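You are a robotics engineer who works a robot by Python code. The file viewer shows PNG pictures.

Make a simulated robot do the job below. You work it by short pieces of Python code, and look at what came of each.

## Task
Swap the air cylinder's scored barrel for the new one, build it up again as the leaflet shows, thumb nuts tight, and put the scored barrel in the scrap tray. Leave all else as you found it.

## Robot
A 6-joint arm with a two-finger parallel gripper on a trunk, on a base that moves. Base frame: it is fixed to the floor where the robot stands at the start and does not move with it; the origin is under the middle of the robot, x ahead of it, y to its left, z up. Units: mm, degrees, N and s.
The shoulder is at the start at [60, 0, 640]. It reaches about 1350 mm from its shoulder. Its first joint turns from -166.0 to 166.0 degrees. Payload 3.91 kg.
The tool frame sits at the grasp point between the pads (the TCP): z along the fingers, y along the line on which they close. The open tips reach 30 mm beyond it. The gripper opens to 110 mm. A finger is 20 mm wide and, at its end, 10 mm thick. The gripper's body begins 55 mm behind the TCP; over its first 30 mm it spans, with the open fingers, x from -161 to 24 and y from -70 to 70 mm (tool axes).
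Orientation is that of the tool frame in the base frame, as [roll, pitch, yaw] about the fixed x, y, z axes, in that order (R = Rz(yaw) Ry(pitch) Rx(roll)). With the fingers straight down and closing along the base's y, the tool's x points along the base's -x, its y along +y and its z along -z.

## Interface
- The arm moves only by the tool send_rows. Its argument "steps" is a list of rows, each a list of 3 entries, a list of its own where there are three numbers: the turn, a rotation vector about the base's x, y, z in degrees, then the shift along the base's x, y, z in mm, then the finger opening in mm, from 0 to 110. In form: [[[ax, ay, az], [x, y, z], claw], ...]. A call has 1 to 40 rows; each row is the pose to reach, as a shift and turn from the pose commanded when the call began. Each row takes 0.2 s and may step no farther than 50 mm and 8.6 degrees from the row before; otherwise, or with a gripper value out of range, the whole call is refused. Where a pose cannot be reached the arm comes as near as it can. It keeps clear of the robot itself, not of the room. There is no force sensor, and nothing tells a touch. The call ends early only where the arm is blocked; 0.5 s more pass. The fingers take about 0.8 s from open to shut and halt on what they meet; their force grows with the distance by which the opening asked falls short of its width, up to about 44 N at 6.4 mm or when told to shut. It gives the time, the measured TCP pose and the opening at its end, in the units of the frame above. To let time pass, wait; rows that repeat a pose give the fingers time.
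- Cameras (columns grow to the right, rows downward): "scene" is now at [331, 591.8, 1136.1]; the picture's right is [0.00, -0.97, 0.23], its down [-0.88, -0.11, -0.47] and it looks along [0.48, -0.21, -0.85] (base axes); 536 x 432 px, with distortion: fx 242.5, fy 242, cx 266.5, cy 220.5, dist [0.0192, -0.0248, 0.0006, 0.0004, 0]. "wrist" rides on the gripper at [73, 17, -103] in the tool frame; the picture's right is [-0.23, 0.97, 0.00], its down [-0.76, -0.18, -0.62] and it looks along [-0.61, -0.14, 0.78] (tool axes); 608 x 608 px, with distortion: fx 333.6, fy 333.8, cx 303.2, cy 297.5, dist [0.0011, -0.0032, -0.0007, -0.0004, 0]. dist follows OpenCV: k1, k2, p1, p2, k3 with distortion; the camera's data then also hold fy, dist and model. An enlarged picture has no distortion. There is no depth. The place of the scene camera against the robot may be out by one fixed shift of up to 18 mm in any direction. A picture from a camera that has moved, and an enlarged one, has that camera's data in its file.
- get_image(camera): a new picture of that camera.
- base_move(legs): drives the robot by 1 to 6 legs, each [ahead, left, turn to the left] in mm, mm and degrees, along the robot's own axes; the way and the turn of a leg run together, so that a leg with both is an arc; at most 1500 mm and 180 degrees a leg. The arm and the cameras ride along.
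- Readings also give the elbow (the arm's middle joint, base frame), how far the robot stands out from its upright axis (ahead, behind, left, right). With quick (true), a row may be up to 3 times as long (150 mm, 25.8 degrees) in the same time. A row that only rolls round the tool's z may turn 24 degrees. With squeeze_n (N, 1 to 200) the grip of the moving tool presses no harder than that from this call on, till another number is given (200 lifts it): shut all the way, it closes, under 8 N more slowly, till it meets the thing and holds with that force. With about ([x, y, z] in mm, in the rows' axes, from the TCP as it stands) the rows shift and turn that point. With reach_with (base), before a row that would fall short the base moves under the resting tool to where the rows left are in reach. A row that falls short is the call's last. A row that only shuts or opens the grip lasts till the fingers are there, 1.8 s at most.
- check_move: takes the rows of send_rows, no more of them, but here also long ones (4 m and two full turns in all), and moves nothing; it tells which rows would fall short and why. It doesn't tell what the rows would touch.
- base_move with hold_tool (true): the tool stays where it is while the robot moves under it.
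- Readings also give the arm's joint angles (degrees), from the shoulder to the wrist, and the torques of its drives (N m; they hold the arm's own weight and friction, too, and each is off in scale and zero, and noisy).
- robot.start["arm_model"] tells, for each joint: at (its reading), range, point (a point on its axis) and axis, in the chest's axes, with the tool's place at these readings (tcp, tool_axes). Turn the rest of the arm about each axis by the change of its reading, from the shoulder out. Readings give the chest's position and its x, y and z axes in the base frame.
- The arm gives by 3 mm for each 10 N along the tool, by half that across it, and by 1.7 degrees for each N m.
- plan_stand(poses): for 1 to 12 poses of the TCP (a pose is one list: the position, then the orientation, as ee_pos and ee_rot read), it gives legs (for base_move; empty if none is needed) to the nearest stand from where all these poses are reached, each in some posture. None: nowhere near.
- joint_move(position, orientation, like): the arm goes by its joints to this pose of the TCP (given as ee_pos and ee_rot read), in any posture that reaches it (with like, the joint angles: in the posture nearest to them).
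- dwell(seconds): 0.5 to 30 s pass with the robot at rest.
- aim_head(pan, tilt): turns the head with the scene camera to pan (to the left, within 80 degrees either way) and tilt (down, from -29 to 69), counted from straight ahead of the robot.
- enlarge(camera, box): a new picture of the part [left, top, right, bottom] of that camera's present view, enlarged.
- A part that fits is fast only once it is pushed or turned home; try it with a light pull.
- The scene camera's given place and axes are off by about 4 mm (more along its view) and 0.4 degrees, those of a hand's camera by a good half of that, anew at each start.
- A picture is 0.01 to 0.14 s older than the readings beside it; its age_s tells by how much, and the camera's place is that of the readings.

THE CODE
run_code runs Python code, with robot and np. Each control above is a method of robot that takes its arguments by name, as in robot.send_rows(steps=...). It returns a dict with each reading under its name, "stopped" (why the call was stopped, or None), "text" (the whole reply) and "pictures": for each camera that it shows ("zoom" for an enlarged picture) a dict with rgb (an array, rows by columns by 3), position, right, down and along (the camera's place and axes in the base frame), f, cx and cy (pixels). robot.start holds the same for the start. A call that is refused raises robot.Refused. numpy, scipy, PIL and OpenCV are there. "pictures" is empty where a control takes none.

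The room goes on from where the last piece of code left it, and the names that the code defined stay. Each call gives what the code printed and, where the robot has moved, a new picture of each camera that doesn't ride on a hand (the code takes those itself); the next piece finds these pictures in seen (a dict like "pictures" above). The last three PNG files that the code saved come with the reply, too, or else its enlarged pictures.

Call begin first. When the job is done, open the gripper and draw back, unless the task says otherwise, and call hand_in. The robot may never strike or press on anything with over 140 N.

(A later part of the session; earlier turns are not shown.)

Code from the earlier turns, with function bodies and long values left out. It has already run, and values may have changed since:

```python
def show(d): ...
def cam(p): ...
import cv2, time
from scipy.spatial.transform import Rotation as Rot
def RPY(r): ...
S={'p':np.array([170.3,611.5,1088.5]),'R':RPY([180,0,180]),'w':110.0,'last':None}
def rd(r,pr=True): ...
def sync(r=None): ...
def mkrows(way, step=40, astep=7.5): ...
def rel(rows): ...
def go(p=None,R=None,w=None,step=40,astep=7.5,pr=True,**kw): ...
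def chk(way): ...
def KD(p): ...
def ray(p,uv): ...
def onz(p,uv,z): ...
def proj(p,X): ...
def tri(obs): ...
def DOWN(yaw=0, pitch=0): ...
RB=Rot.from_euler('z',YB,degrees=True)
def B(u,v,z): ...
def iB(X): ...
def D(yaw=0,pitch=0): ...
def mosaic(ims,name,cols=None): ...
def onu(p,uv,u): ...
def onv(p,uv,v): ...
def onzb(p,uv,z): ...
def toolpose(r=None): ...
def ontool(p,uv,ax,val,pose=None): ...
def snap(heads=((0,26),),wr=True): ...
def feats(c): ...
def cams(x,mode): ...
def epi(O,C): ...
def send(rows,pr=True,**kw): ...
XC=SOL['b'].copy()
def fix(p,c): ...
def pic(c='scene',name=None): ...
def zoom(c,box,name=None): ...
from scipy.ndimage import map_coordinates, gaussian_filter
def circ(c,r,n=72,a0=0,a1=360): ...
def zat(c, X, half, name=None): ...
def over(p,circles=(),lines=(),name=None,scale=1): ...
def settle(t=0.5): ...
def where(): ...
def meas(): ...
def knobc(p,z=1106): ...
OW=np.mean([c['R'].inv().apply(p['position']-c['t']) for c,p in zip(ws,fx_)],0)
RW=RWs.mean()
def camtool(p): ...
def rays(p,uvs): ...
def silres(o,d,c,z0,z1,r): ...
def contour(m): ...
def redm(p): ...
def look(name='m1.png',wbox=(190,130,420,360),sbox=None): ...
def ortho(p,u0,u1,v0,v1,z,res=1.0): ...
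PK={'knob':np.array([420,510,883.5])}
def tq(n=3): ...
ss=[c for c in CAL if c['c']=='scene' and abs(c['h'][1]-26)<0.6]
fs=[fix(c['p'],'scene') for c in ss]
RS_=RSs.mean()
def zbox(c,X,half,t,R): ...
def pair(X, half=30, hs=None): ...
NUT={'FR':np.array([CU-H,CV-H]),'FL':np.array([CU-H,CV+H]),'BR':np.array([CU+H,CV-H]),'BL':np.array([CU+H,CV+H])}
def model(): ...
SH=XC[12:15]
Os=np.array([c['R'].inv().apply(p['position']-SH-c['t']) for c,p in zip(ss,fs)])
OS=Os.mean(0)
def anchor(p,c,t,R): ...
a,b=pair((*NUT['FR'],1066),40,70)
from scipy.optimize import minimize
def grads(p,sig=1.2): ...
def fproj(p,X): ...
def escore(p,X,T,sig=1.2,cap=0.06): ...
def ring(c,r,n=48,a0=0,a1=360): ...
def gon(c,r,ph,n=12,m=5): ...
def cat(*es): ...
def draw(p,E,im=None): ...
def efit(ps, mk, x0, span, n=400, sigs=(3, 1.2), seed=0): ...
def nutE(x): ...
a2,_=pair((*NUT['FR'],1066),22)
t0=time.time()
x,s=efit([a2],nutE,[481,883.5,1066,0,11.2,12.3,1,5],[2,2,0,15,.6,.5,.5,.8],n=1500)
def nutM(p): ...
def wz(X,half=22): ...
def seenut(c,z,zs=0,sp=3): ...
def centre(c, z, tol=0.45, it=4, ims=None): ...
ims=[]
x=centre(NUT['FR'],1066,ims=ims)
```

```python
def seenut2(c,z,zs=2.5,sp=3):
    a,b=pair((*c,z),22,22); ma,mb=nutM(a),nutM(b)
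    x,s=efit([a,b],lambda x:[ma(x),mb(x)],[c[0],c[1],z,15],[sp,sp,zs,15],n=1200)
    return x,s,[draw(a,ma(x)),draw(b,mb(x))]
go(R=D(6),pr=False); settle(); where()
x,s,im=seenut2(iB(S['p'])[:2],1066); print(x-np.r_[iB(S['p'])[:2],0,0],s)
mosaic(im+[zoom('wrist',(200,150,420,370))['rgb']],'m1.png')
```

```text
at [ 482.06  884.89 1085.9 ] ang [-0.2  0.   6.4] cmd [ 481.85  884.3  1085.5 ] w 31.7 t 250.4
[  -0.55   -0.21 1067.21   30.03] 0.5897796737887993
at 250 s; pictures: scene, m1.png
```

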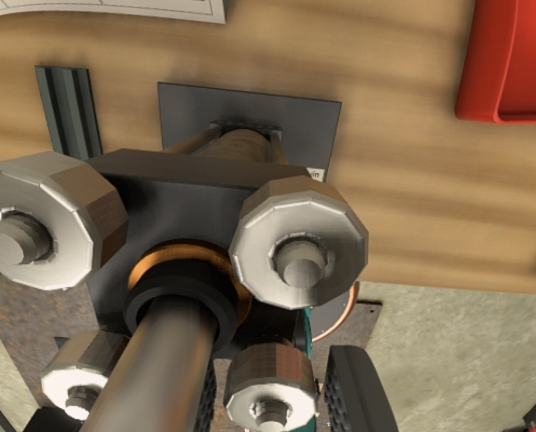

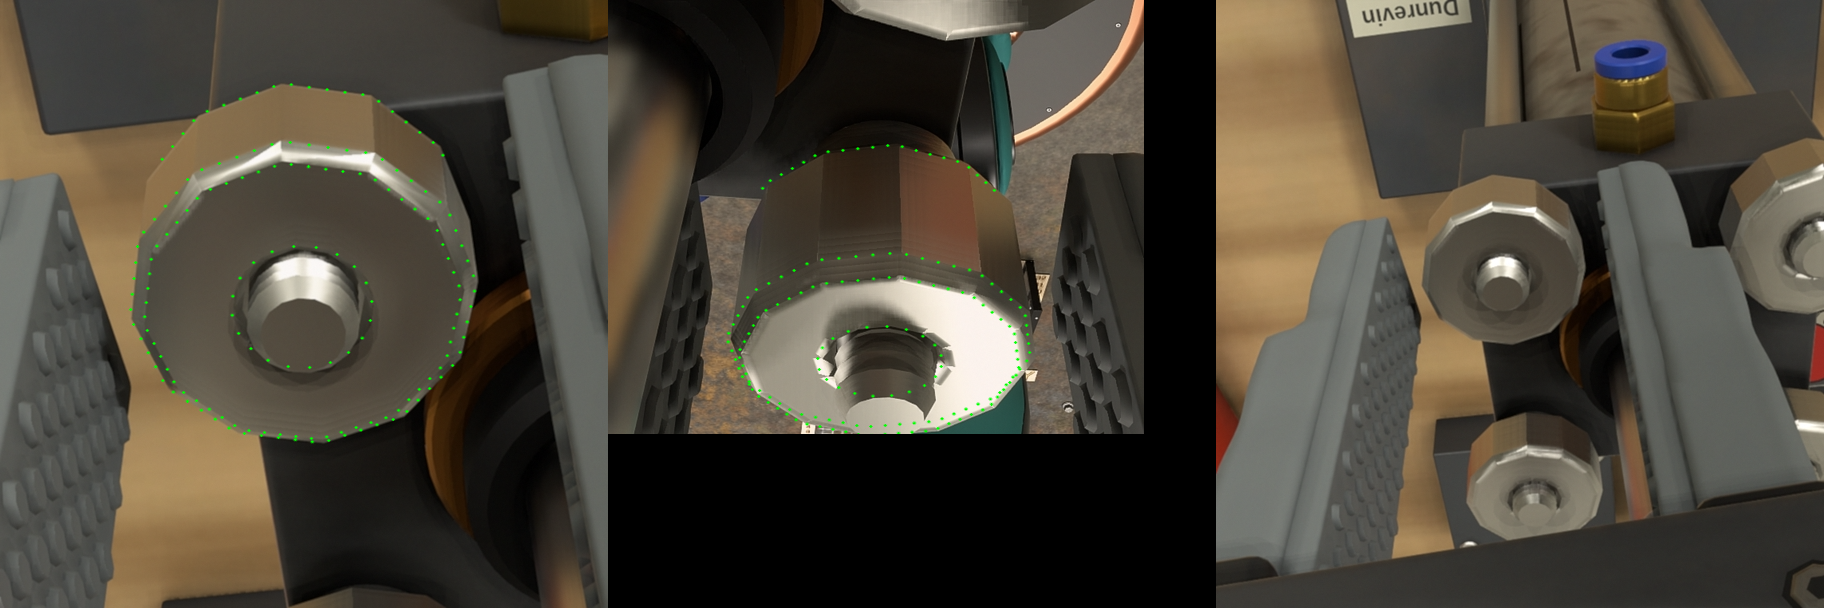

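```python
def yawm(): return np.degrees((RB.inv()*RPY(S['last']['ee_rot'])*RPY([180,0,180]).inv()).as_euler('xyz'))[2]
ref=pic('scene')
go(w=0,pr=False); settle(); where()
for y in (8,10,12,15,20,30):
    go(R=D(y),pr=False); T=tq(2); print(y,round(yawm(),1),T,S['last']['width'],meas())
    if y-yawm()>3: break
a=zoom('wrist',(200,150,420,370)); mosaic([a['rgb'],pic('scene')['rgb']],'m1.png')
```

```text
at [ 482.08  884.79 1085.9 ] ang [-0.2  0.1  6.4] cmd [ 481.85  884.3  1085.5 ] w 23.6 t 251.4
8 7.6 [  1.03 -14.99  -0.39 -22.34  -0.44  -0.12  -0.13] 23.5 [ 482.3   884.75 1085.9 ]
10 9.8 [  1.17 -14.93  -0.22 -23.62  -0.53  -0.01   0.01] 23.5 [ 482.21  884.72 1085.9 ]
12 11.8 [  0.96 -14.48  -0.36 -22.59  -0.59  -0.06   0.01] 23.1 [ 482.4   884.77 1085.9 ]
15 15.4 [  1.06 -14.67  -0.43 -23.75  -0.68  -0.17   0.03] 23.0 [ 482.95  885.84 1084.8 ]
20 20.3 [  0.33 -14.29   0.15 -23.27  -0.15  -0.14   0.07] 22.1 [ 483.22  886.01 1084.8 ]
30 29.5 [  0.28 -13.66  -0.82 -23.26  -0.2   -0.4   -0.32] 22.4 [ 482.78  886.1  1084.8 ]
at 262 s; pictures: scene, m1.png
```

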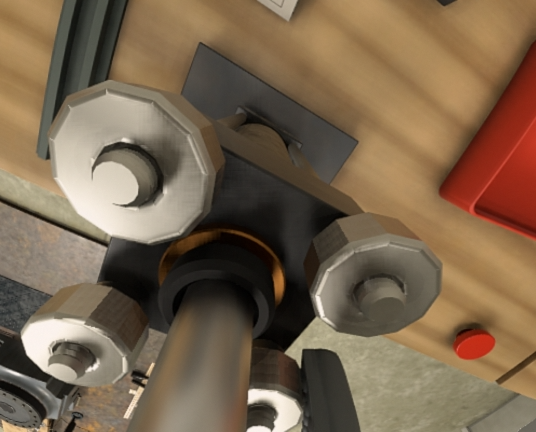

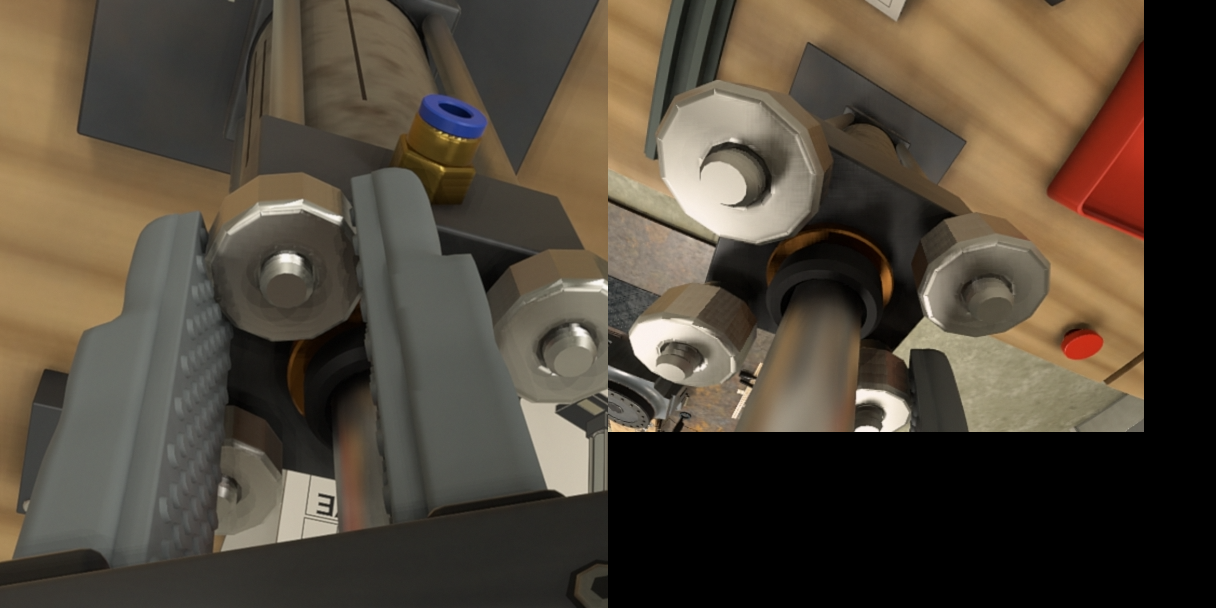

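```python
x,s,im=seenut(iB(S['p'])[:2],1067); print('phase at 30:',x,s); ims=[im]
for y in (35,42,55,70,84):
    go(R=D(y),pr=False); T=tq(2); x,s,im=seenut(iB(S['p'])[:2],1067,sp=1.5); print(y,round(yawm(),1),T,S['last']['width'],'phase',round(x[3]%30,1),'rel',round((x[3]-yawm())%30,1),x[:2]-iB(S['p'])[:2]); ims.append(im)
    if y-yawm()>3: break
mosaic(ims,'m1.png',3)
```

```text
phase at 30: [ 480.99  883.91 1067.      5.33] 0.6050770522911739
35 34.5 [  0.51 -15.32  -0.32 -22.56  -0.34   0.42  -0.26] 22.4 phase 10.4 rel 5.9 [-0.82 -0.54]
42 42.0 [  0.39 -13.39  -0.48 -23.23  -0.23  -0.43  -0.14] 22.4 phase 18.6 rel 6.6 [-0.44 -0.61]
55 55.2 [  2.53 -14.66  -0.26 -23.18  -0.6    0.21   0.03] 22.4 phase 1.1 rel 5.9 [-0.61 -0.69]
70 70.1 [  0.4  -13.4    0.16 -23.95  -0.54  -0.71   0.08] 22.4 phase 16.0 rel 5.9 [-0.37 -0.81]
84 83.9 [  1.83 -13.49  -0.16 -21.88  -0.16  -0.23   0.08] 22.4 phase 0.0 rel 6.1 [-0.22 -0.86]
at 271 s; pictures: scene, m1.png
```

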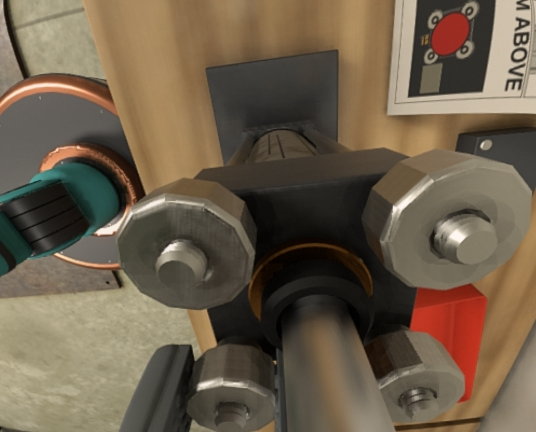

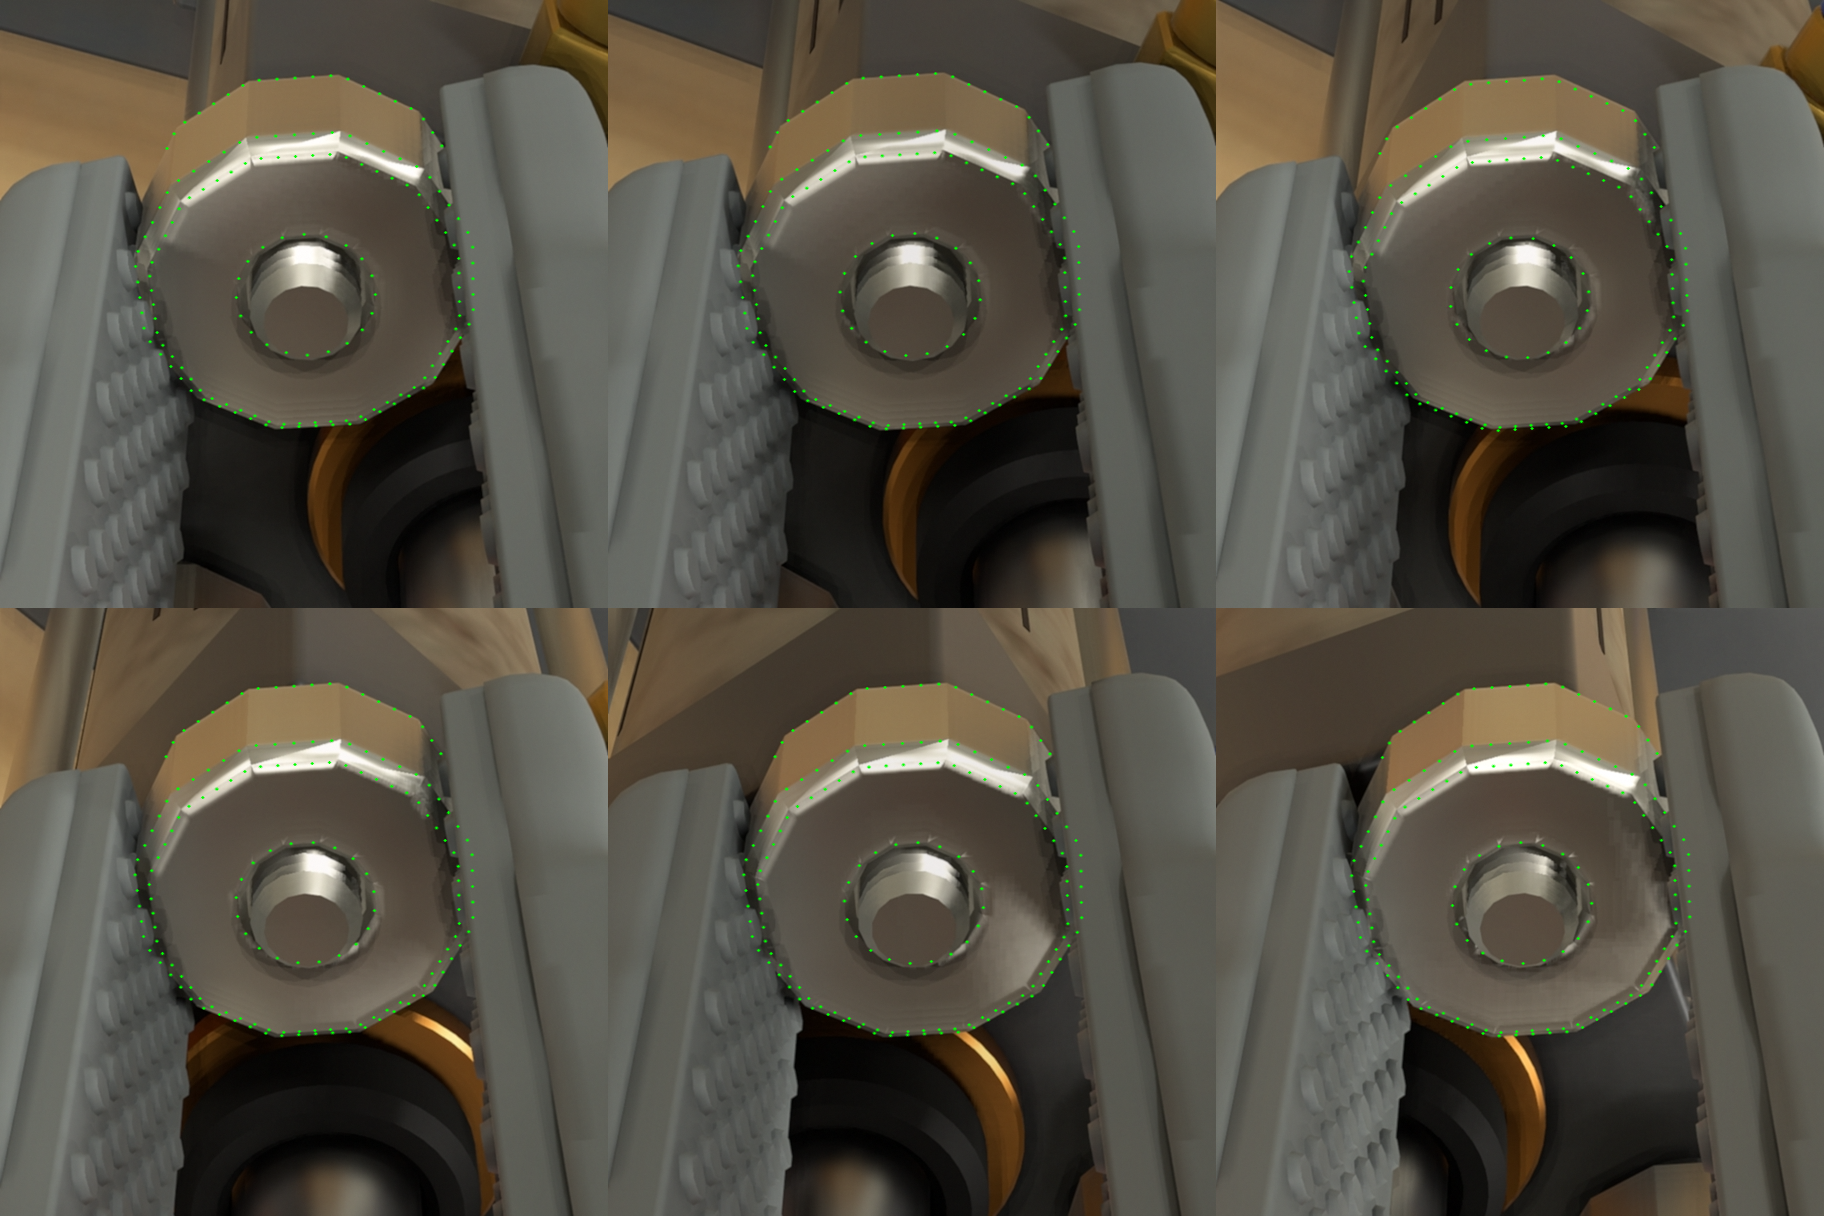

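```python
def roll(y,w=None,dz=0,st=20,**kw):
    return go(S['p']+[0,0,dz],D(y),w=w,astep=st if dz==0 else 8,pr=False,**kw)
def stroke(y0,y1,dz=0,wo=31):
    go(w=wo,pr=False); roll(y0); go(w=0,pr=False); roll(y1,dz=dz,st=16)
turned=60
for i in range(4):
    go(w=31,pr=False); roll(6); settle()
    x,s,im=seenut2(iB(S['p'])[:2],1067.5,zs=3,sp=2); print('turned',turned,x-np.r_[iB(S['p'])[:2],0,0],round(s,2),meas())
    go(w=0,pr=False); w0=S['last']['width']; roll(84,st=16); turned+=78; print(w0,S['last']['width'],S['last']['joint torques'],S['last']['time'])
go(w=31,pr=False); roll(6); settle()
x,s,im=seenut2(iB(S['p'])[:2],1068,zs=3,sp=2); print('turned',turned,x-np.r_[iB(S['p'])[:2],0,0],round(s,2),meas())
mosaic(im,'m1.png')
```

```text
turned 60 [  -0.71    0.   1067.32   29.72] 0.58 [ 482.62  884.72 1084.2 ]
23.3 23.3 [1.47, -12.69, 0.56, -23.34, -0.56, -0.96, 0.1] 275.4
turned 138 [  -0.7     0.1  1067.38   18.07] 0.59 [ 482.81  885.18 1084.9 ]
23.6 23.6 [2.48, -11.33, -0.54, -21.55, -0.49, -1.03, 0.2] 280.4
turned 216 [  -0.81    0.62 1067.68    6.87] 0.59 [ 481.87  884.43 1084.1 ]
23.0 22.3 [1.46, -13.33, -0.43, -21.11, -0.16, 0.03, 0.13] 285.3
turned 294 [  -1.14   -0.41 1069.28   18.01] 0.56 [ 482.76  884.55 1084.7 ]
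22.8 22.8 [2.24, -12.51, -0.02, -24.02, -0.33, -0.97, 0.11] 290.0
turned 372 [  -0.64   -0.27 1069.72    6.8 ] 0.54 [ 481.76  886.05 1085.  ]
at 293 s; pictures: scene, m1.png
```

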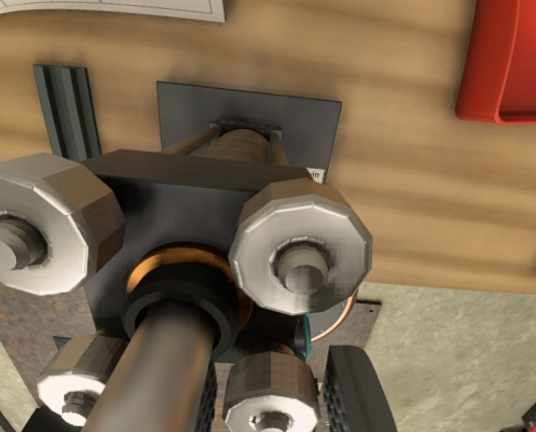

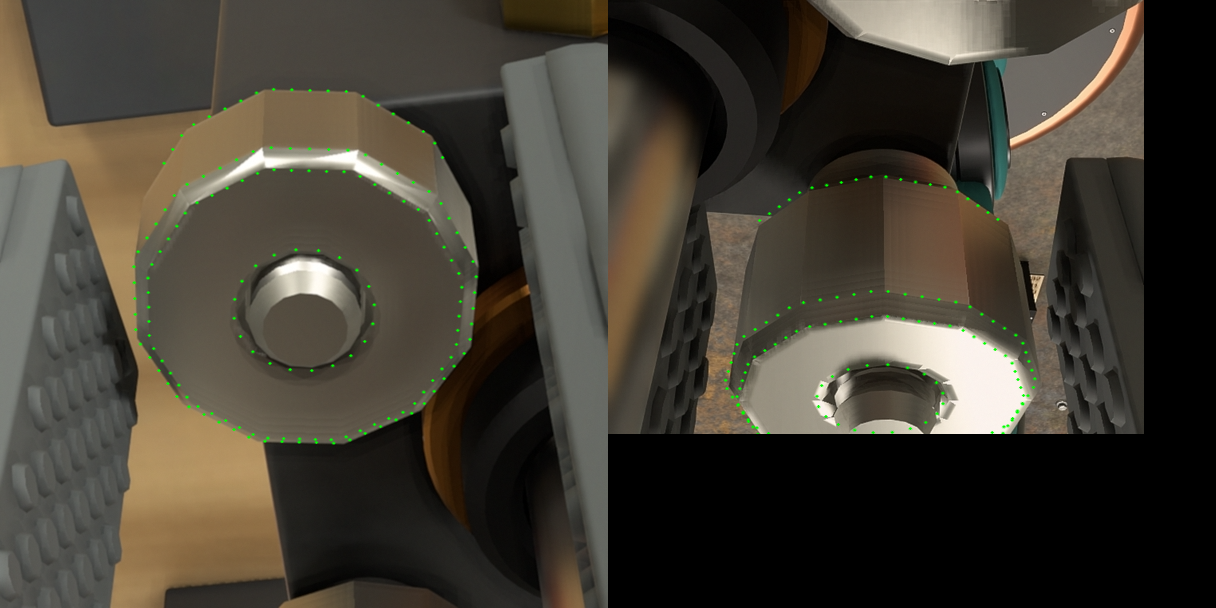

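```python
def lifttest(dz=4):
    T0=tq(2); a=zoom('wrist',(250,215,360,325)); p0=S['p'].copy()
    go(p0+[0,0,dz],pr=False); T1=tq(2); b=zoom('wrist',(250,215,360,325)); z1=meas()[2]
    go(p0,pr=False); settle()
    print('  lift: dT',T1-T0,'z',z1,'cmd',p0[2]+dz); return [a['rgb'],b['rgb']]
go(S['p']+[0,0,1.5],pr=False)
IM=[]
for i in range(6):
    go(w=0,pr=False); roll(84,st=16); turned+=78
    if i%3==2: IM+=lifttest()
    go(w=31,pr=False); roll(6); go(S['p']+[0,0,0.28],pr=False); settle()
    x,s,im=seenut2(iB(S['p'])[:2],S['p'][2]-18,zs=3,sp=2); print('turned',turned,x-np.r_[iB(S['p'])[:2],0,0],round(s,2),meas(),S['p'][2])
mosaic(IM+im,'m1.png',2)
```

```text
turned 450 [  -0.39   -0.92 1069.06   25.31] 0.58 [ 482.57  885.33 1084.8 ] 1087.28
turned 528 [  -0.82    0.04 1069.45   12.75] 0.58 [ 482.81  883.95 1087.3 ] 1087.56
  lift: dT [-0.18 -2.96  0.43 -5.26  0.05  0.12  0.07] z 1085.7999999999997 cmd 1091.56
turned 606 [  -0.87   -1.08 1069.48    1.16] 0.59 [ 482.18  886.05 1086.6 ] 1087.84
turned 684 [   0.02   -0.   1069.77   20.04] 0.6 [ 480.58  884.21 1087.6 ] 1088.12
turned 762 [  -0.92   -0.   1069.65    8.1 ] 0.62 [ 482.42  884.67 1089.  ] 1088.3999999999999
  lift: dT [-1.29 -6.71 -0.52 -6.13  0.38  0.77  0.13] z 1088.3999999999999 cmd 1092.3999999999999
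turned 840 [  -0.8    -0.71 1069.55   17.46] 0.64 [ 483.    886.47 1088.1 ] 1088.6799999999998
at 332 s; pictures: scene, m1.png
```

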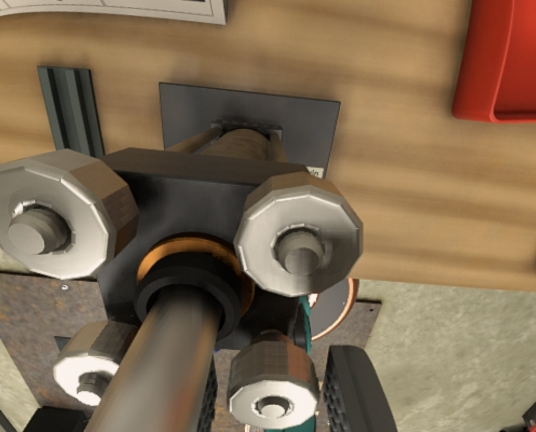

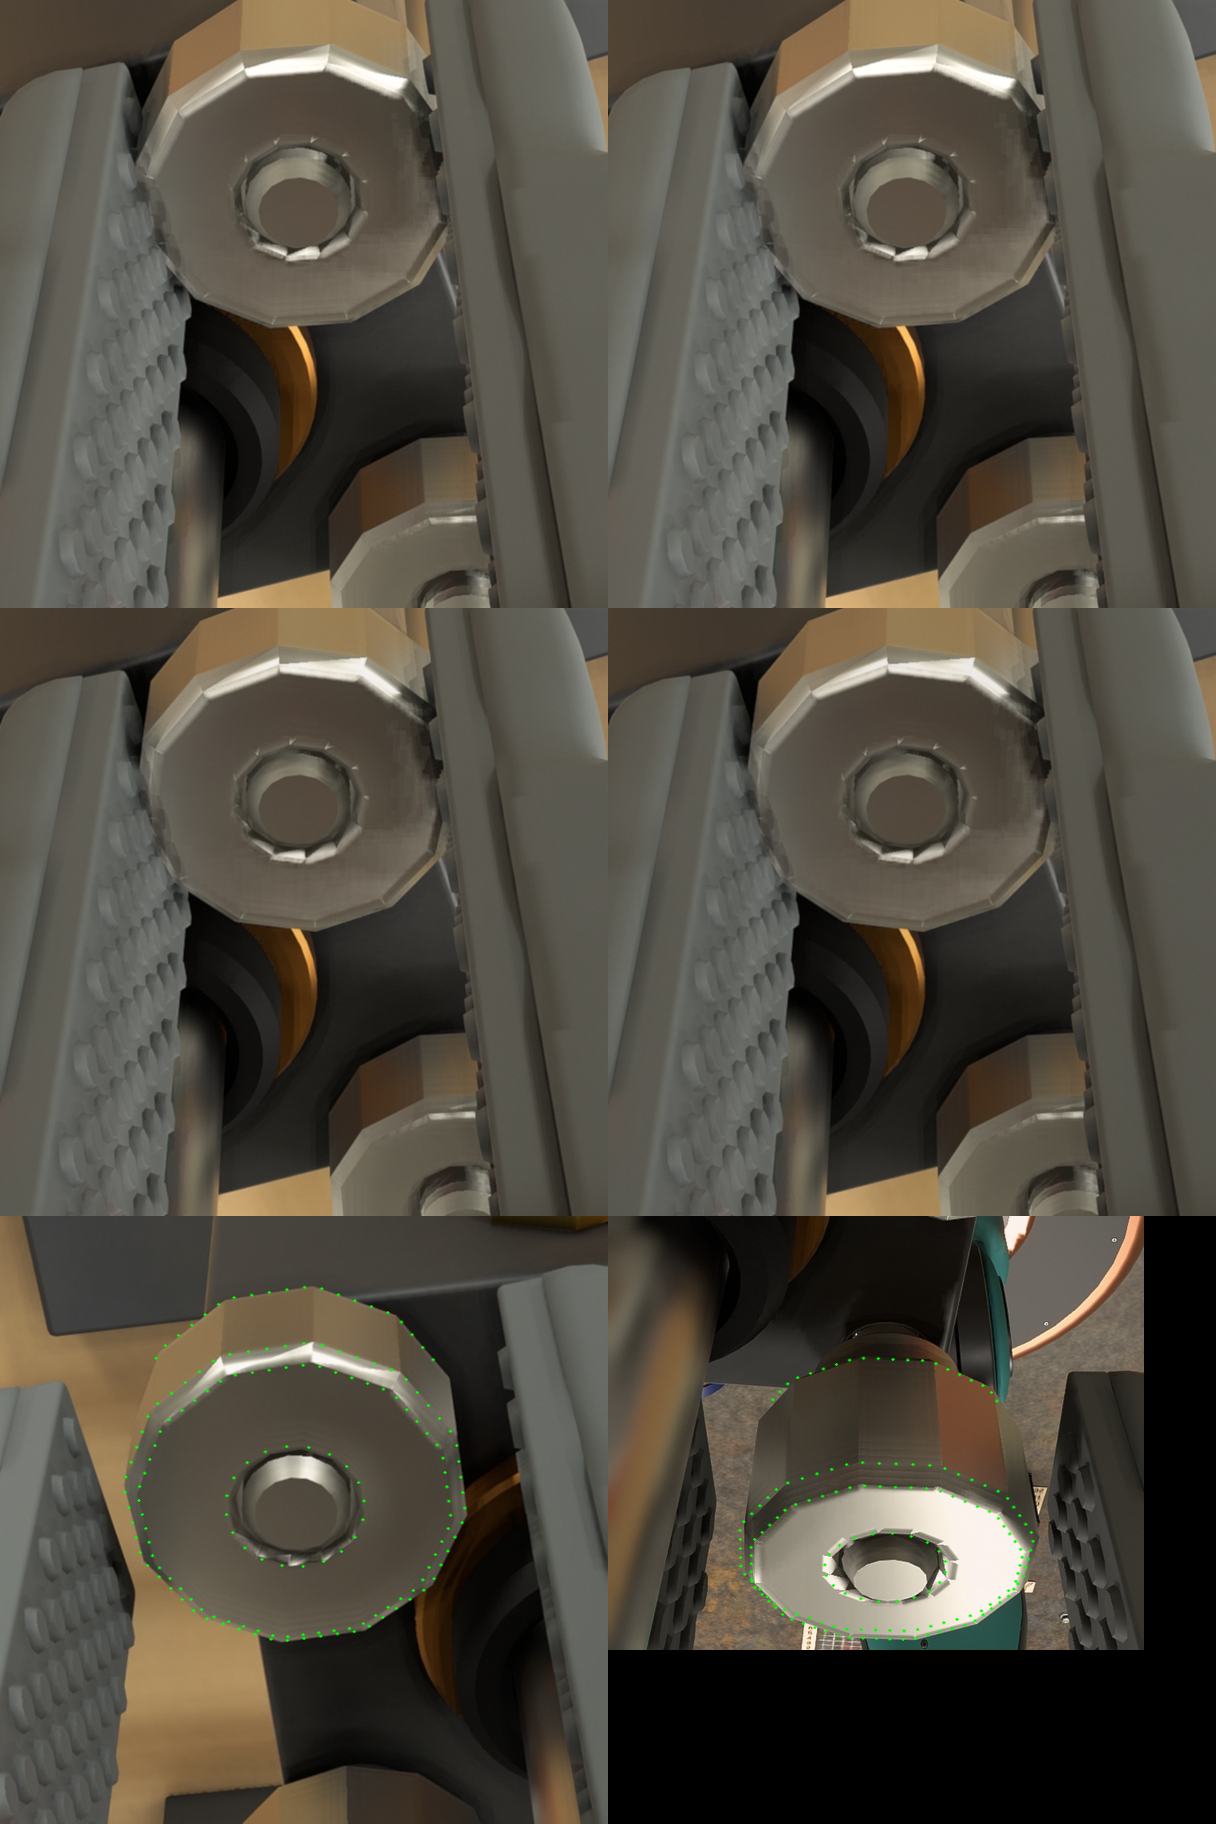

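```python
PITCH=1.25
def free_test(dz=4,pr=True):
    p0=S['p'].copy(); T0=np.array(settle()['joint torques']); z0=meas()[2]
    go(p0+[0,0,dz],pr=False); T1=np.array(settle()['joint torques']); z1=meas()[2]
    free=(T1[3]-T0[3]>-3.0) and (z1-z0>1.2)
    if free:
        go(p0+[0,0,dz+3],pr=False); T1=np.array(settle()['joint torques']); z1=meas()[2]
        free=(T1[3]-T0[3]>-4.0) and (z1-z0>4.0)
    if pr: print('   lift dT',round(T1[3]-T0[3],1),'dz',round(z1-z0,1),'FREE' if free else '')
    if not free: go(p0,pr=False)
    return free
def unscrew(st,n,yc,test=4):
    # st: dict(turned, z (nut top as last seen)); yc: middle yaw of the stroke; fingers open at start and end
    global LIM
    for i in range(n):
        h=39 if S['p'][2]-29<1063.5 else 50
        roll(yc-h)
        if i%3==0:
            settle(); c=iB(S['p'])
            x,s,LIM=seenut2(c[:2],st['z'],zs=2,sp=2); e=x[:2]-c[:2]
            print('turned',st['turned'],'off',e,'top',round(x[2],1),'exp',round(st['z0']+st['turned']/360*PITCH,1),'s',round(s,2),'t',S['last']['time'])
            if s<0.45 or np.linalg.norm(e)>2.6: print('CHECK'); return 'check'
            st['z']=0.5*(st['z']+x[2]); e=0.6*e*(np.linalg.norm(e)>0.7)
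            go(B(c[0]+e[0],c[1]+e[1],st['z']+19.5),pr=False)
        else: go(S['p']+[0,0,2*h/360*PITCH],pr=False)
        go(w=0,pr=False); w=S['last']['width']
        if not 21<w<25: print('width',w); return 'check'
        roll(yc+h,st=17); st['turned']+=2*h; st['z']+=2*h/360*PITCH
        if (i%test==test-1 or st['turned']/360*PITCH>12) and free_test(): return 'free'
        go(w=31,pr=False)
    return 'more'
ST={'FR':dict(turned=840,z=1069.6,z0=1066.8)}
print(unscrew(ST['FR'],12,45),ST); mosaic(LIM,'m1.png')
```

```text
turned 840 off [-0.8 -0.7] top 1069.6 exp 1069.7 s 0.63 t 333.2
turned 1074 off [-0.77  0.03] top 1071.3 exp 1070.5 s 0.6 t 348.6
   lift dT -4.8 dz 0.0 
turned 1308 off [-0.   -0.38] top 1072.4 exp 1071.3 s 0.63 t 367.2
   lift dT -5.0 dz 0.0 
turned 1542 off [ 0.47 -0.23] top 1072.8 exp 1072.2 s 0.62 t 384.1
   lift dT -0.1 dz 7.2 FREE
free {'FR': {'turned': 1798, 'z': np.float64(1073.6951248431492), 'z0': 1066.8}}
at 400 s; pictures: scene, m1.png
```

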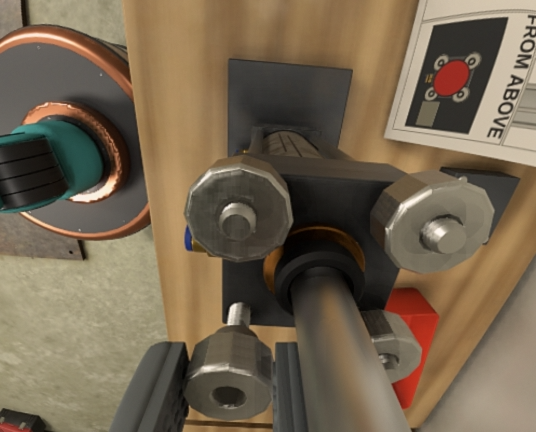

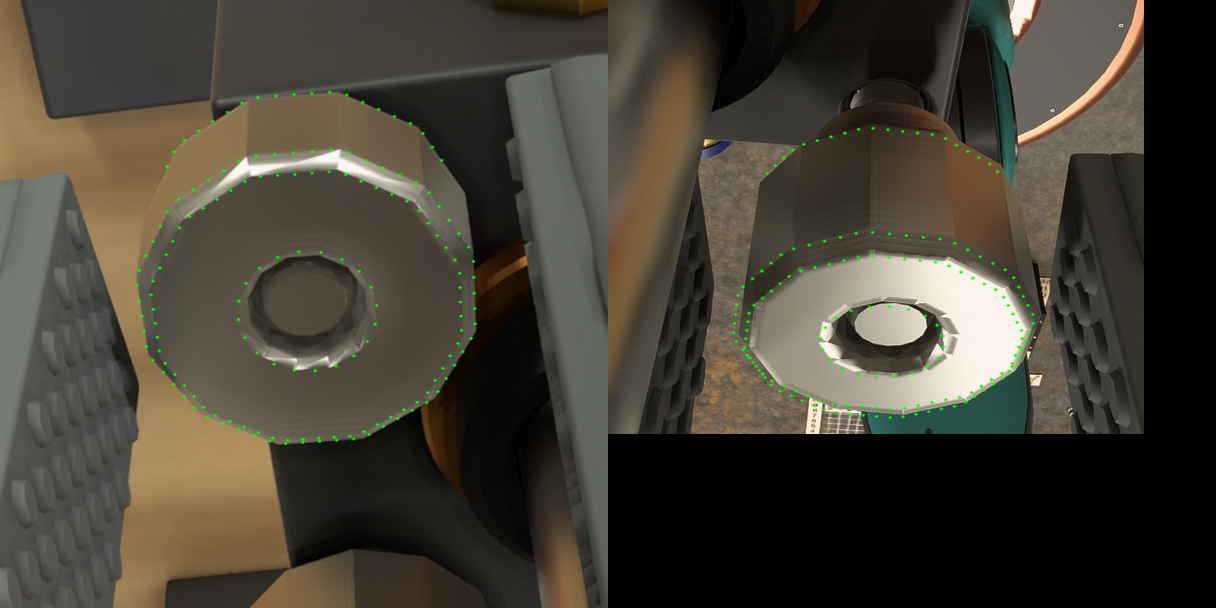

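```python
def up(dz,step=10): return go(S['p']+[0,0,dz],step=step,pr=False)
def toz(z,step=40,**kw): return go(S['p']*[1,1,0]+[0,0,z],step=step,pr=False,**kw)
def touch(zexp,over=3.5,thr=1.6):
    toz(zexp+12); toz(zexp+4,step=5); T0=tq(2); z=zexp+4
    while z>zexp-over:
        z-=1.25; toz(z); T=tq(2)
        if T[3]-T0[3]>thr: break
    print('  touch at cmd',z,'read',meas(),'dT',round(T[3]-T0[3],1)); return z
def park(name,u,v,zexp,wopen,yaw=0):
    go(B(u,v,S['p'][2]),D(yaw),pr=False)
    z=touch(zexp); toz(z+0.8)
    w=S['last']['width']; go(w=w+4,pr=False); go(w=wopen,pr=False); settle()
    PK[name]=np.array([u,v,z+1.2]); a=zoom('wrist',(200,150,420,370))
    up(40,15); settle(); b=pic('scene'); return [a['rgb'],b['rgb']]
up(14,4); settle(); where()
x,s,im=seenut2(iB(S['p'])[:2],S['p'][2]-19.5,zs=2,sp=2); print('in hand',x-np.r_[iB(S['p']),0],s)
toz(1160,20)
ims=park('FR',410,590,S['p'][2]*0+850+36.3,34)
mosaic(im+ims,'m1.png',2)
```

```text
at [ 482.35  884.55 1113.1 ] ang [-0.2 -0.  95. ] cmd [ 480.91  883.9  1113.92] w 23.2 t 401.2
in hand [ -0.06  -0.21 -20.09  31.51] 0.5223173446811666
  touch at cmd 886.55 read [410.11 591.17 888.4 ] dT 3.0
at 418 s; pictures: scene, m1.png
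```

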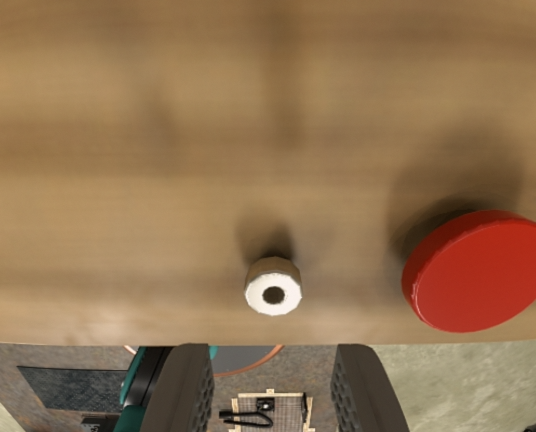

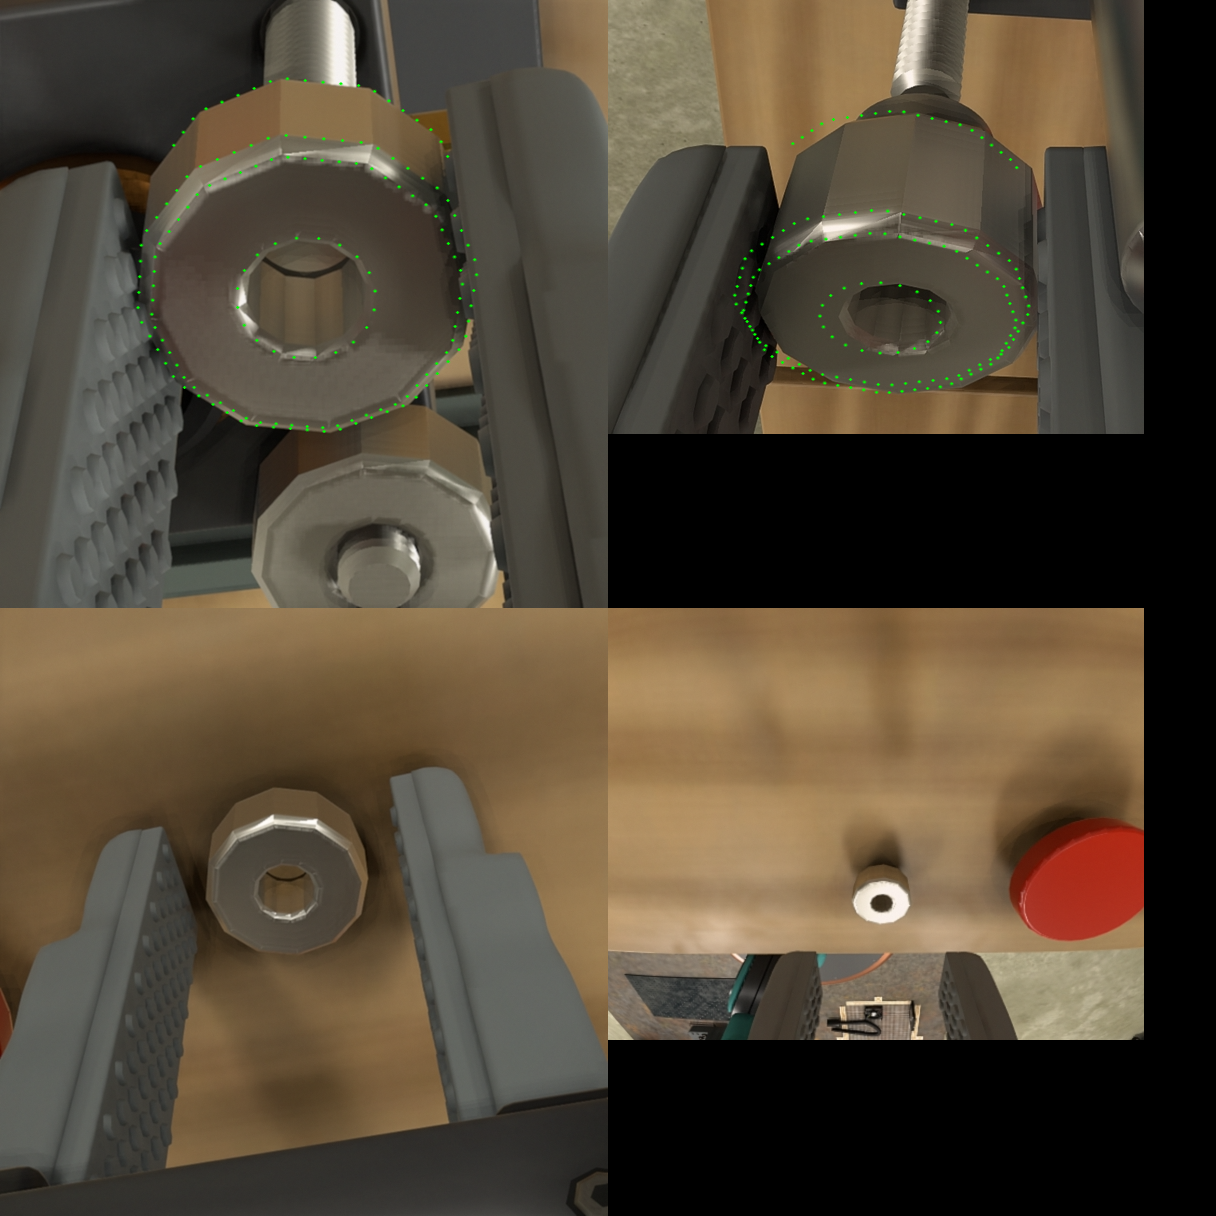

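```python
def approach(n,yc,ztop=1066.5):
    toz(1160); go(B(*NUT[n],1160),D(yc-39),w=31,pr=False); toz(1112,20); settle()
    for i in range(2):
        c=iB(S['p']); x,s,im=seenut2(c[:2],ztop,zs=2.5,sp=3.5); e=x[:2]-c[:2]; print('hover off',e,'top',x[2],'ph',x[3]%30,s)
        if s<0.42: mosaic(im,'m1.png'); raise RuntimeError('poor fit')
        if np.linalg.norm(e)<1: break
        go(S['p']+RB.apply([.8*e[0],.8*e[1],0]),pr=False); settle()
    roll(yc); toz(ztop+19.5,8); settle(); ims=[]
    x=centre(NUT[n],ztop+0.5,tol=1.0,it=3,ims=ims); where()
    return im+ims[-1:]
ims=approach('BL',45); mosaic(ims,'m1.png')
```

```text
hover off [1.2  0.38] top 1068.244779698188 ph 0.9601544580684074 0.646832688291318
hover off [ 0.03 -0.06] top 1067.5981216681857 ph 0.6872695429900872 0.6426533542644268
  nut off [ 0.14 -1.32] phase 2.2 score 0.65
  nut off [-0.14  0.38] phase 30.0 score 0.66
at [ 529.44  931.23 1085.9 ] ang [-0.3  0.1 45.1] cmd [ 528.1   930.29 1086.  ] w 31.4 t 429.9
at 430 s; pictures: scene, m1.png
```

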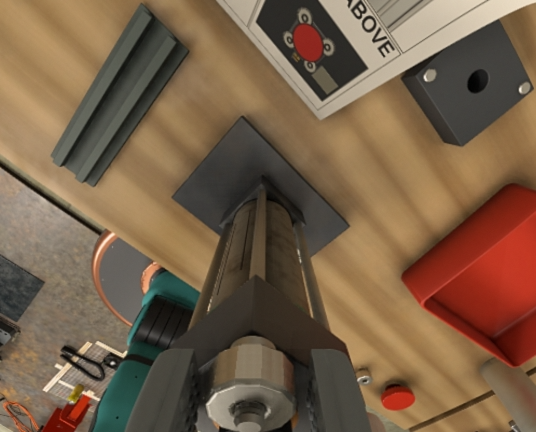

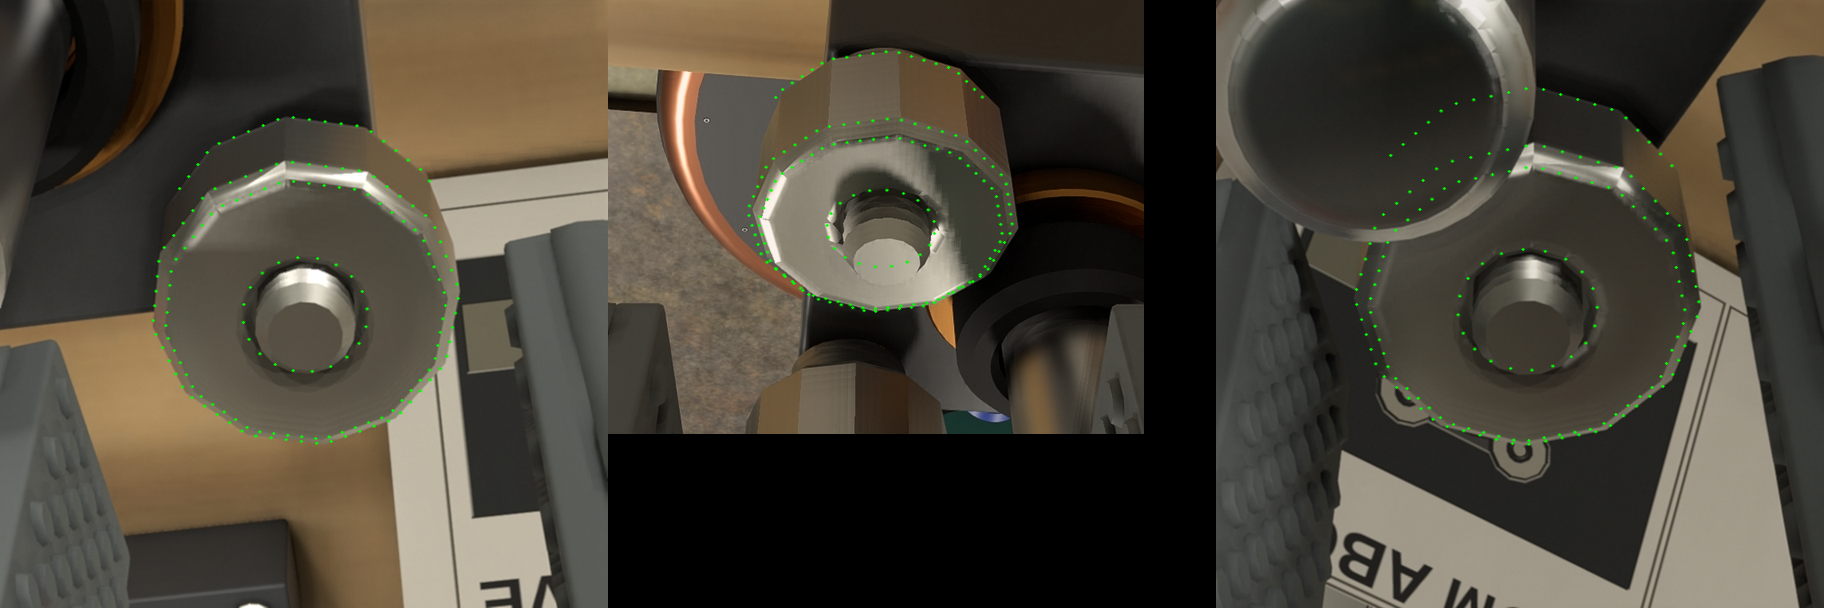

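```python
def unscrew(st,n,yc):
    global LIM
    for i in range(n):
        h=39 if S['p'][2]-29<1063.5 else 50
        roll(yc-h)
        if i%3==0:
            settle(); c=iB(S['p'])
            x,s,LIM=seenut2(c[:2],st['z'],zs=2,sp=2); e=x[:2]-c[:2]
            print('turned',st['turned'],'off',e,'top',round(x[2],1),'exp',round(st['z0']+st['turned']/360*PITCH,1),'ph',round(x[3]%30,1),'s',round(s,2),'t',S['last']['time'])
            if s<0.42 or np.linalg.norm(e)>2.6: print('CHECK'); return 'check'
            st['z']=0.5*(st['z']+x[2]); e=0.6*e*(np.linalg.norm(e)>0.7)
            go(B(c[0]+e[0],c[1]+e[1],st['z']+19.5),pr=False)
        else: go(S['p']+[0,0,2*h/360*PITCH],pr=False)
        go(w=0,pr=False); w=S['last']['width']
        if not 21<w<25: print('width',w); return 'check'
        if st['turned']==0:
            for y in range(4,40,5):
                roll(yc-h+y); T=tq(2); print('   ',y,round(yawm()-(yc-h+y),1),round(T[6],2),S['last']['width'],end=';')
            print()
        roll(yc+h,st=17); st['turned']+=2*h; st['z']+=2*h/360*PITCH
        if st['turned']>1400 and free_test(): return 'free'
        go(w=31,pr=False)
    return 'more'
ST['BL']=dict(turned=0,z=1067.2,z0=1067.2)
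res=unscrew(ST['BL'],28,45); print(res,ST); mosaic(LIM,'m1.png')
```

```text
turned 0 off [-1.14  0.32] top 1067.0 exp 1067.2 ph 0.8 s 0.6 t 431.4
    4 -0.0 -0.01 23.7;    9 -0.2 0.15 22.8;    14 0.0 0.11 22.5;    19 -0.4 -0.26 22.1;    24 -0.4 -0.26 22.1;    29 -0.4 -0.28 22.1;    34 -0.1 -0.07 22.1;    39 0.0 -0.04 22.1;
turned 234 off [-0.77 -0.38] top 1067.5 exp 1068.0 ph 8.0 s 0.62 t 459.1
turned 468 off [-0.23  0.98] top 1068.8 exp 1068.8 ph 24.4 s 0.61 t 473.3
turned 702 off [ 0.88 -0.86] top 1070.5 exp 1069.6 ph 9.2 s 0.61 t 488.2
turned 936 off [-0.54 -0.17] top 1069.5 exp 1070.5 ph 25.1 s 0.63 t 503.1
turned 1170 off [ 0.82 -0.06] top 1070.7 exp 1071.3 ph 20.0 s 0.61 t 519.7
   lift dT -4.7 dz 0.0 
turned 1404 off [-1.14 -0.91] top 1071.5 exp 1072.1 ph 7.1 s 0.62 t 536.4
   lift dT -8.6 dz 0.0 
   lift dT -1.9 dz 4.0 
   lift dT 1.3 dz 5.6 FREE
free {'FR': {'turned': 1798, 'z': np.float64(1073.6951248431492), 'z0': 1066.8}, 'BL': {'turned': 1638, 'z': np.float64(1072.3858246529262), 'z0': 1067.2}}
at 556 s; pictures: scene, m1.png
```

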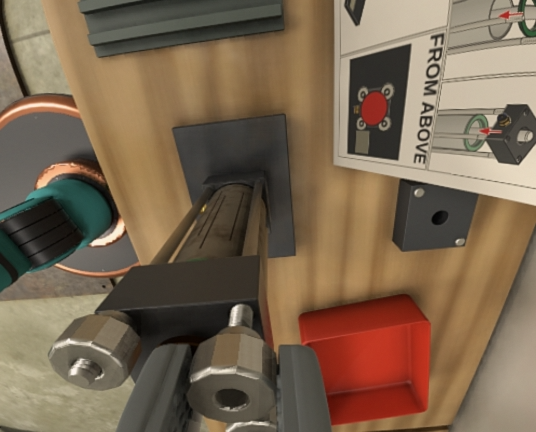

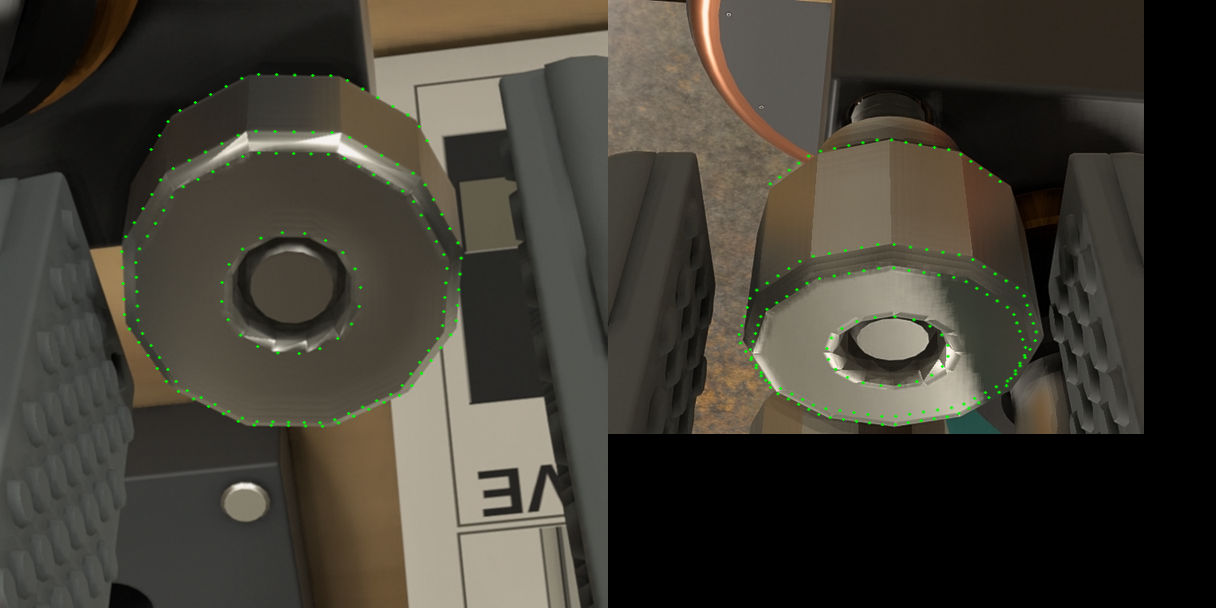

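```python
up(15,4); toz(1160,20)
ims=park('BL',410,640,887,34)
ims2=approach('FL',-45); mosaic(ims+ims2[::2],'m1.png',2)
```

```text
touch at cmd 884.75 read [408.9  641.61 887.4 ] dT 1.6
hover off [ 0.4  -1.57] top 1066.3268275869343 ph 1.035476625774887 0.6584409529125217
hover off [-0.82 -0.92] top 1066.5155686168148 ph 0.8453900775965693 0.6592013454810388
  nut off [-0.54  2.69] phase 0.7 score 0.74
  nut off [ 0.24 -0.74] phase 0.6 score 0.76
at [ 481.61  931.5  1086.3 ] ang [ -0.4   0.1 -44.6] cmd [ 480.12  932.   1086.  ] w 31.4 t 589.6
at 590 s; pictures: scene, m1.png
```

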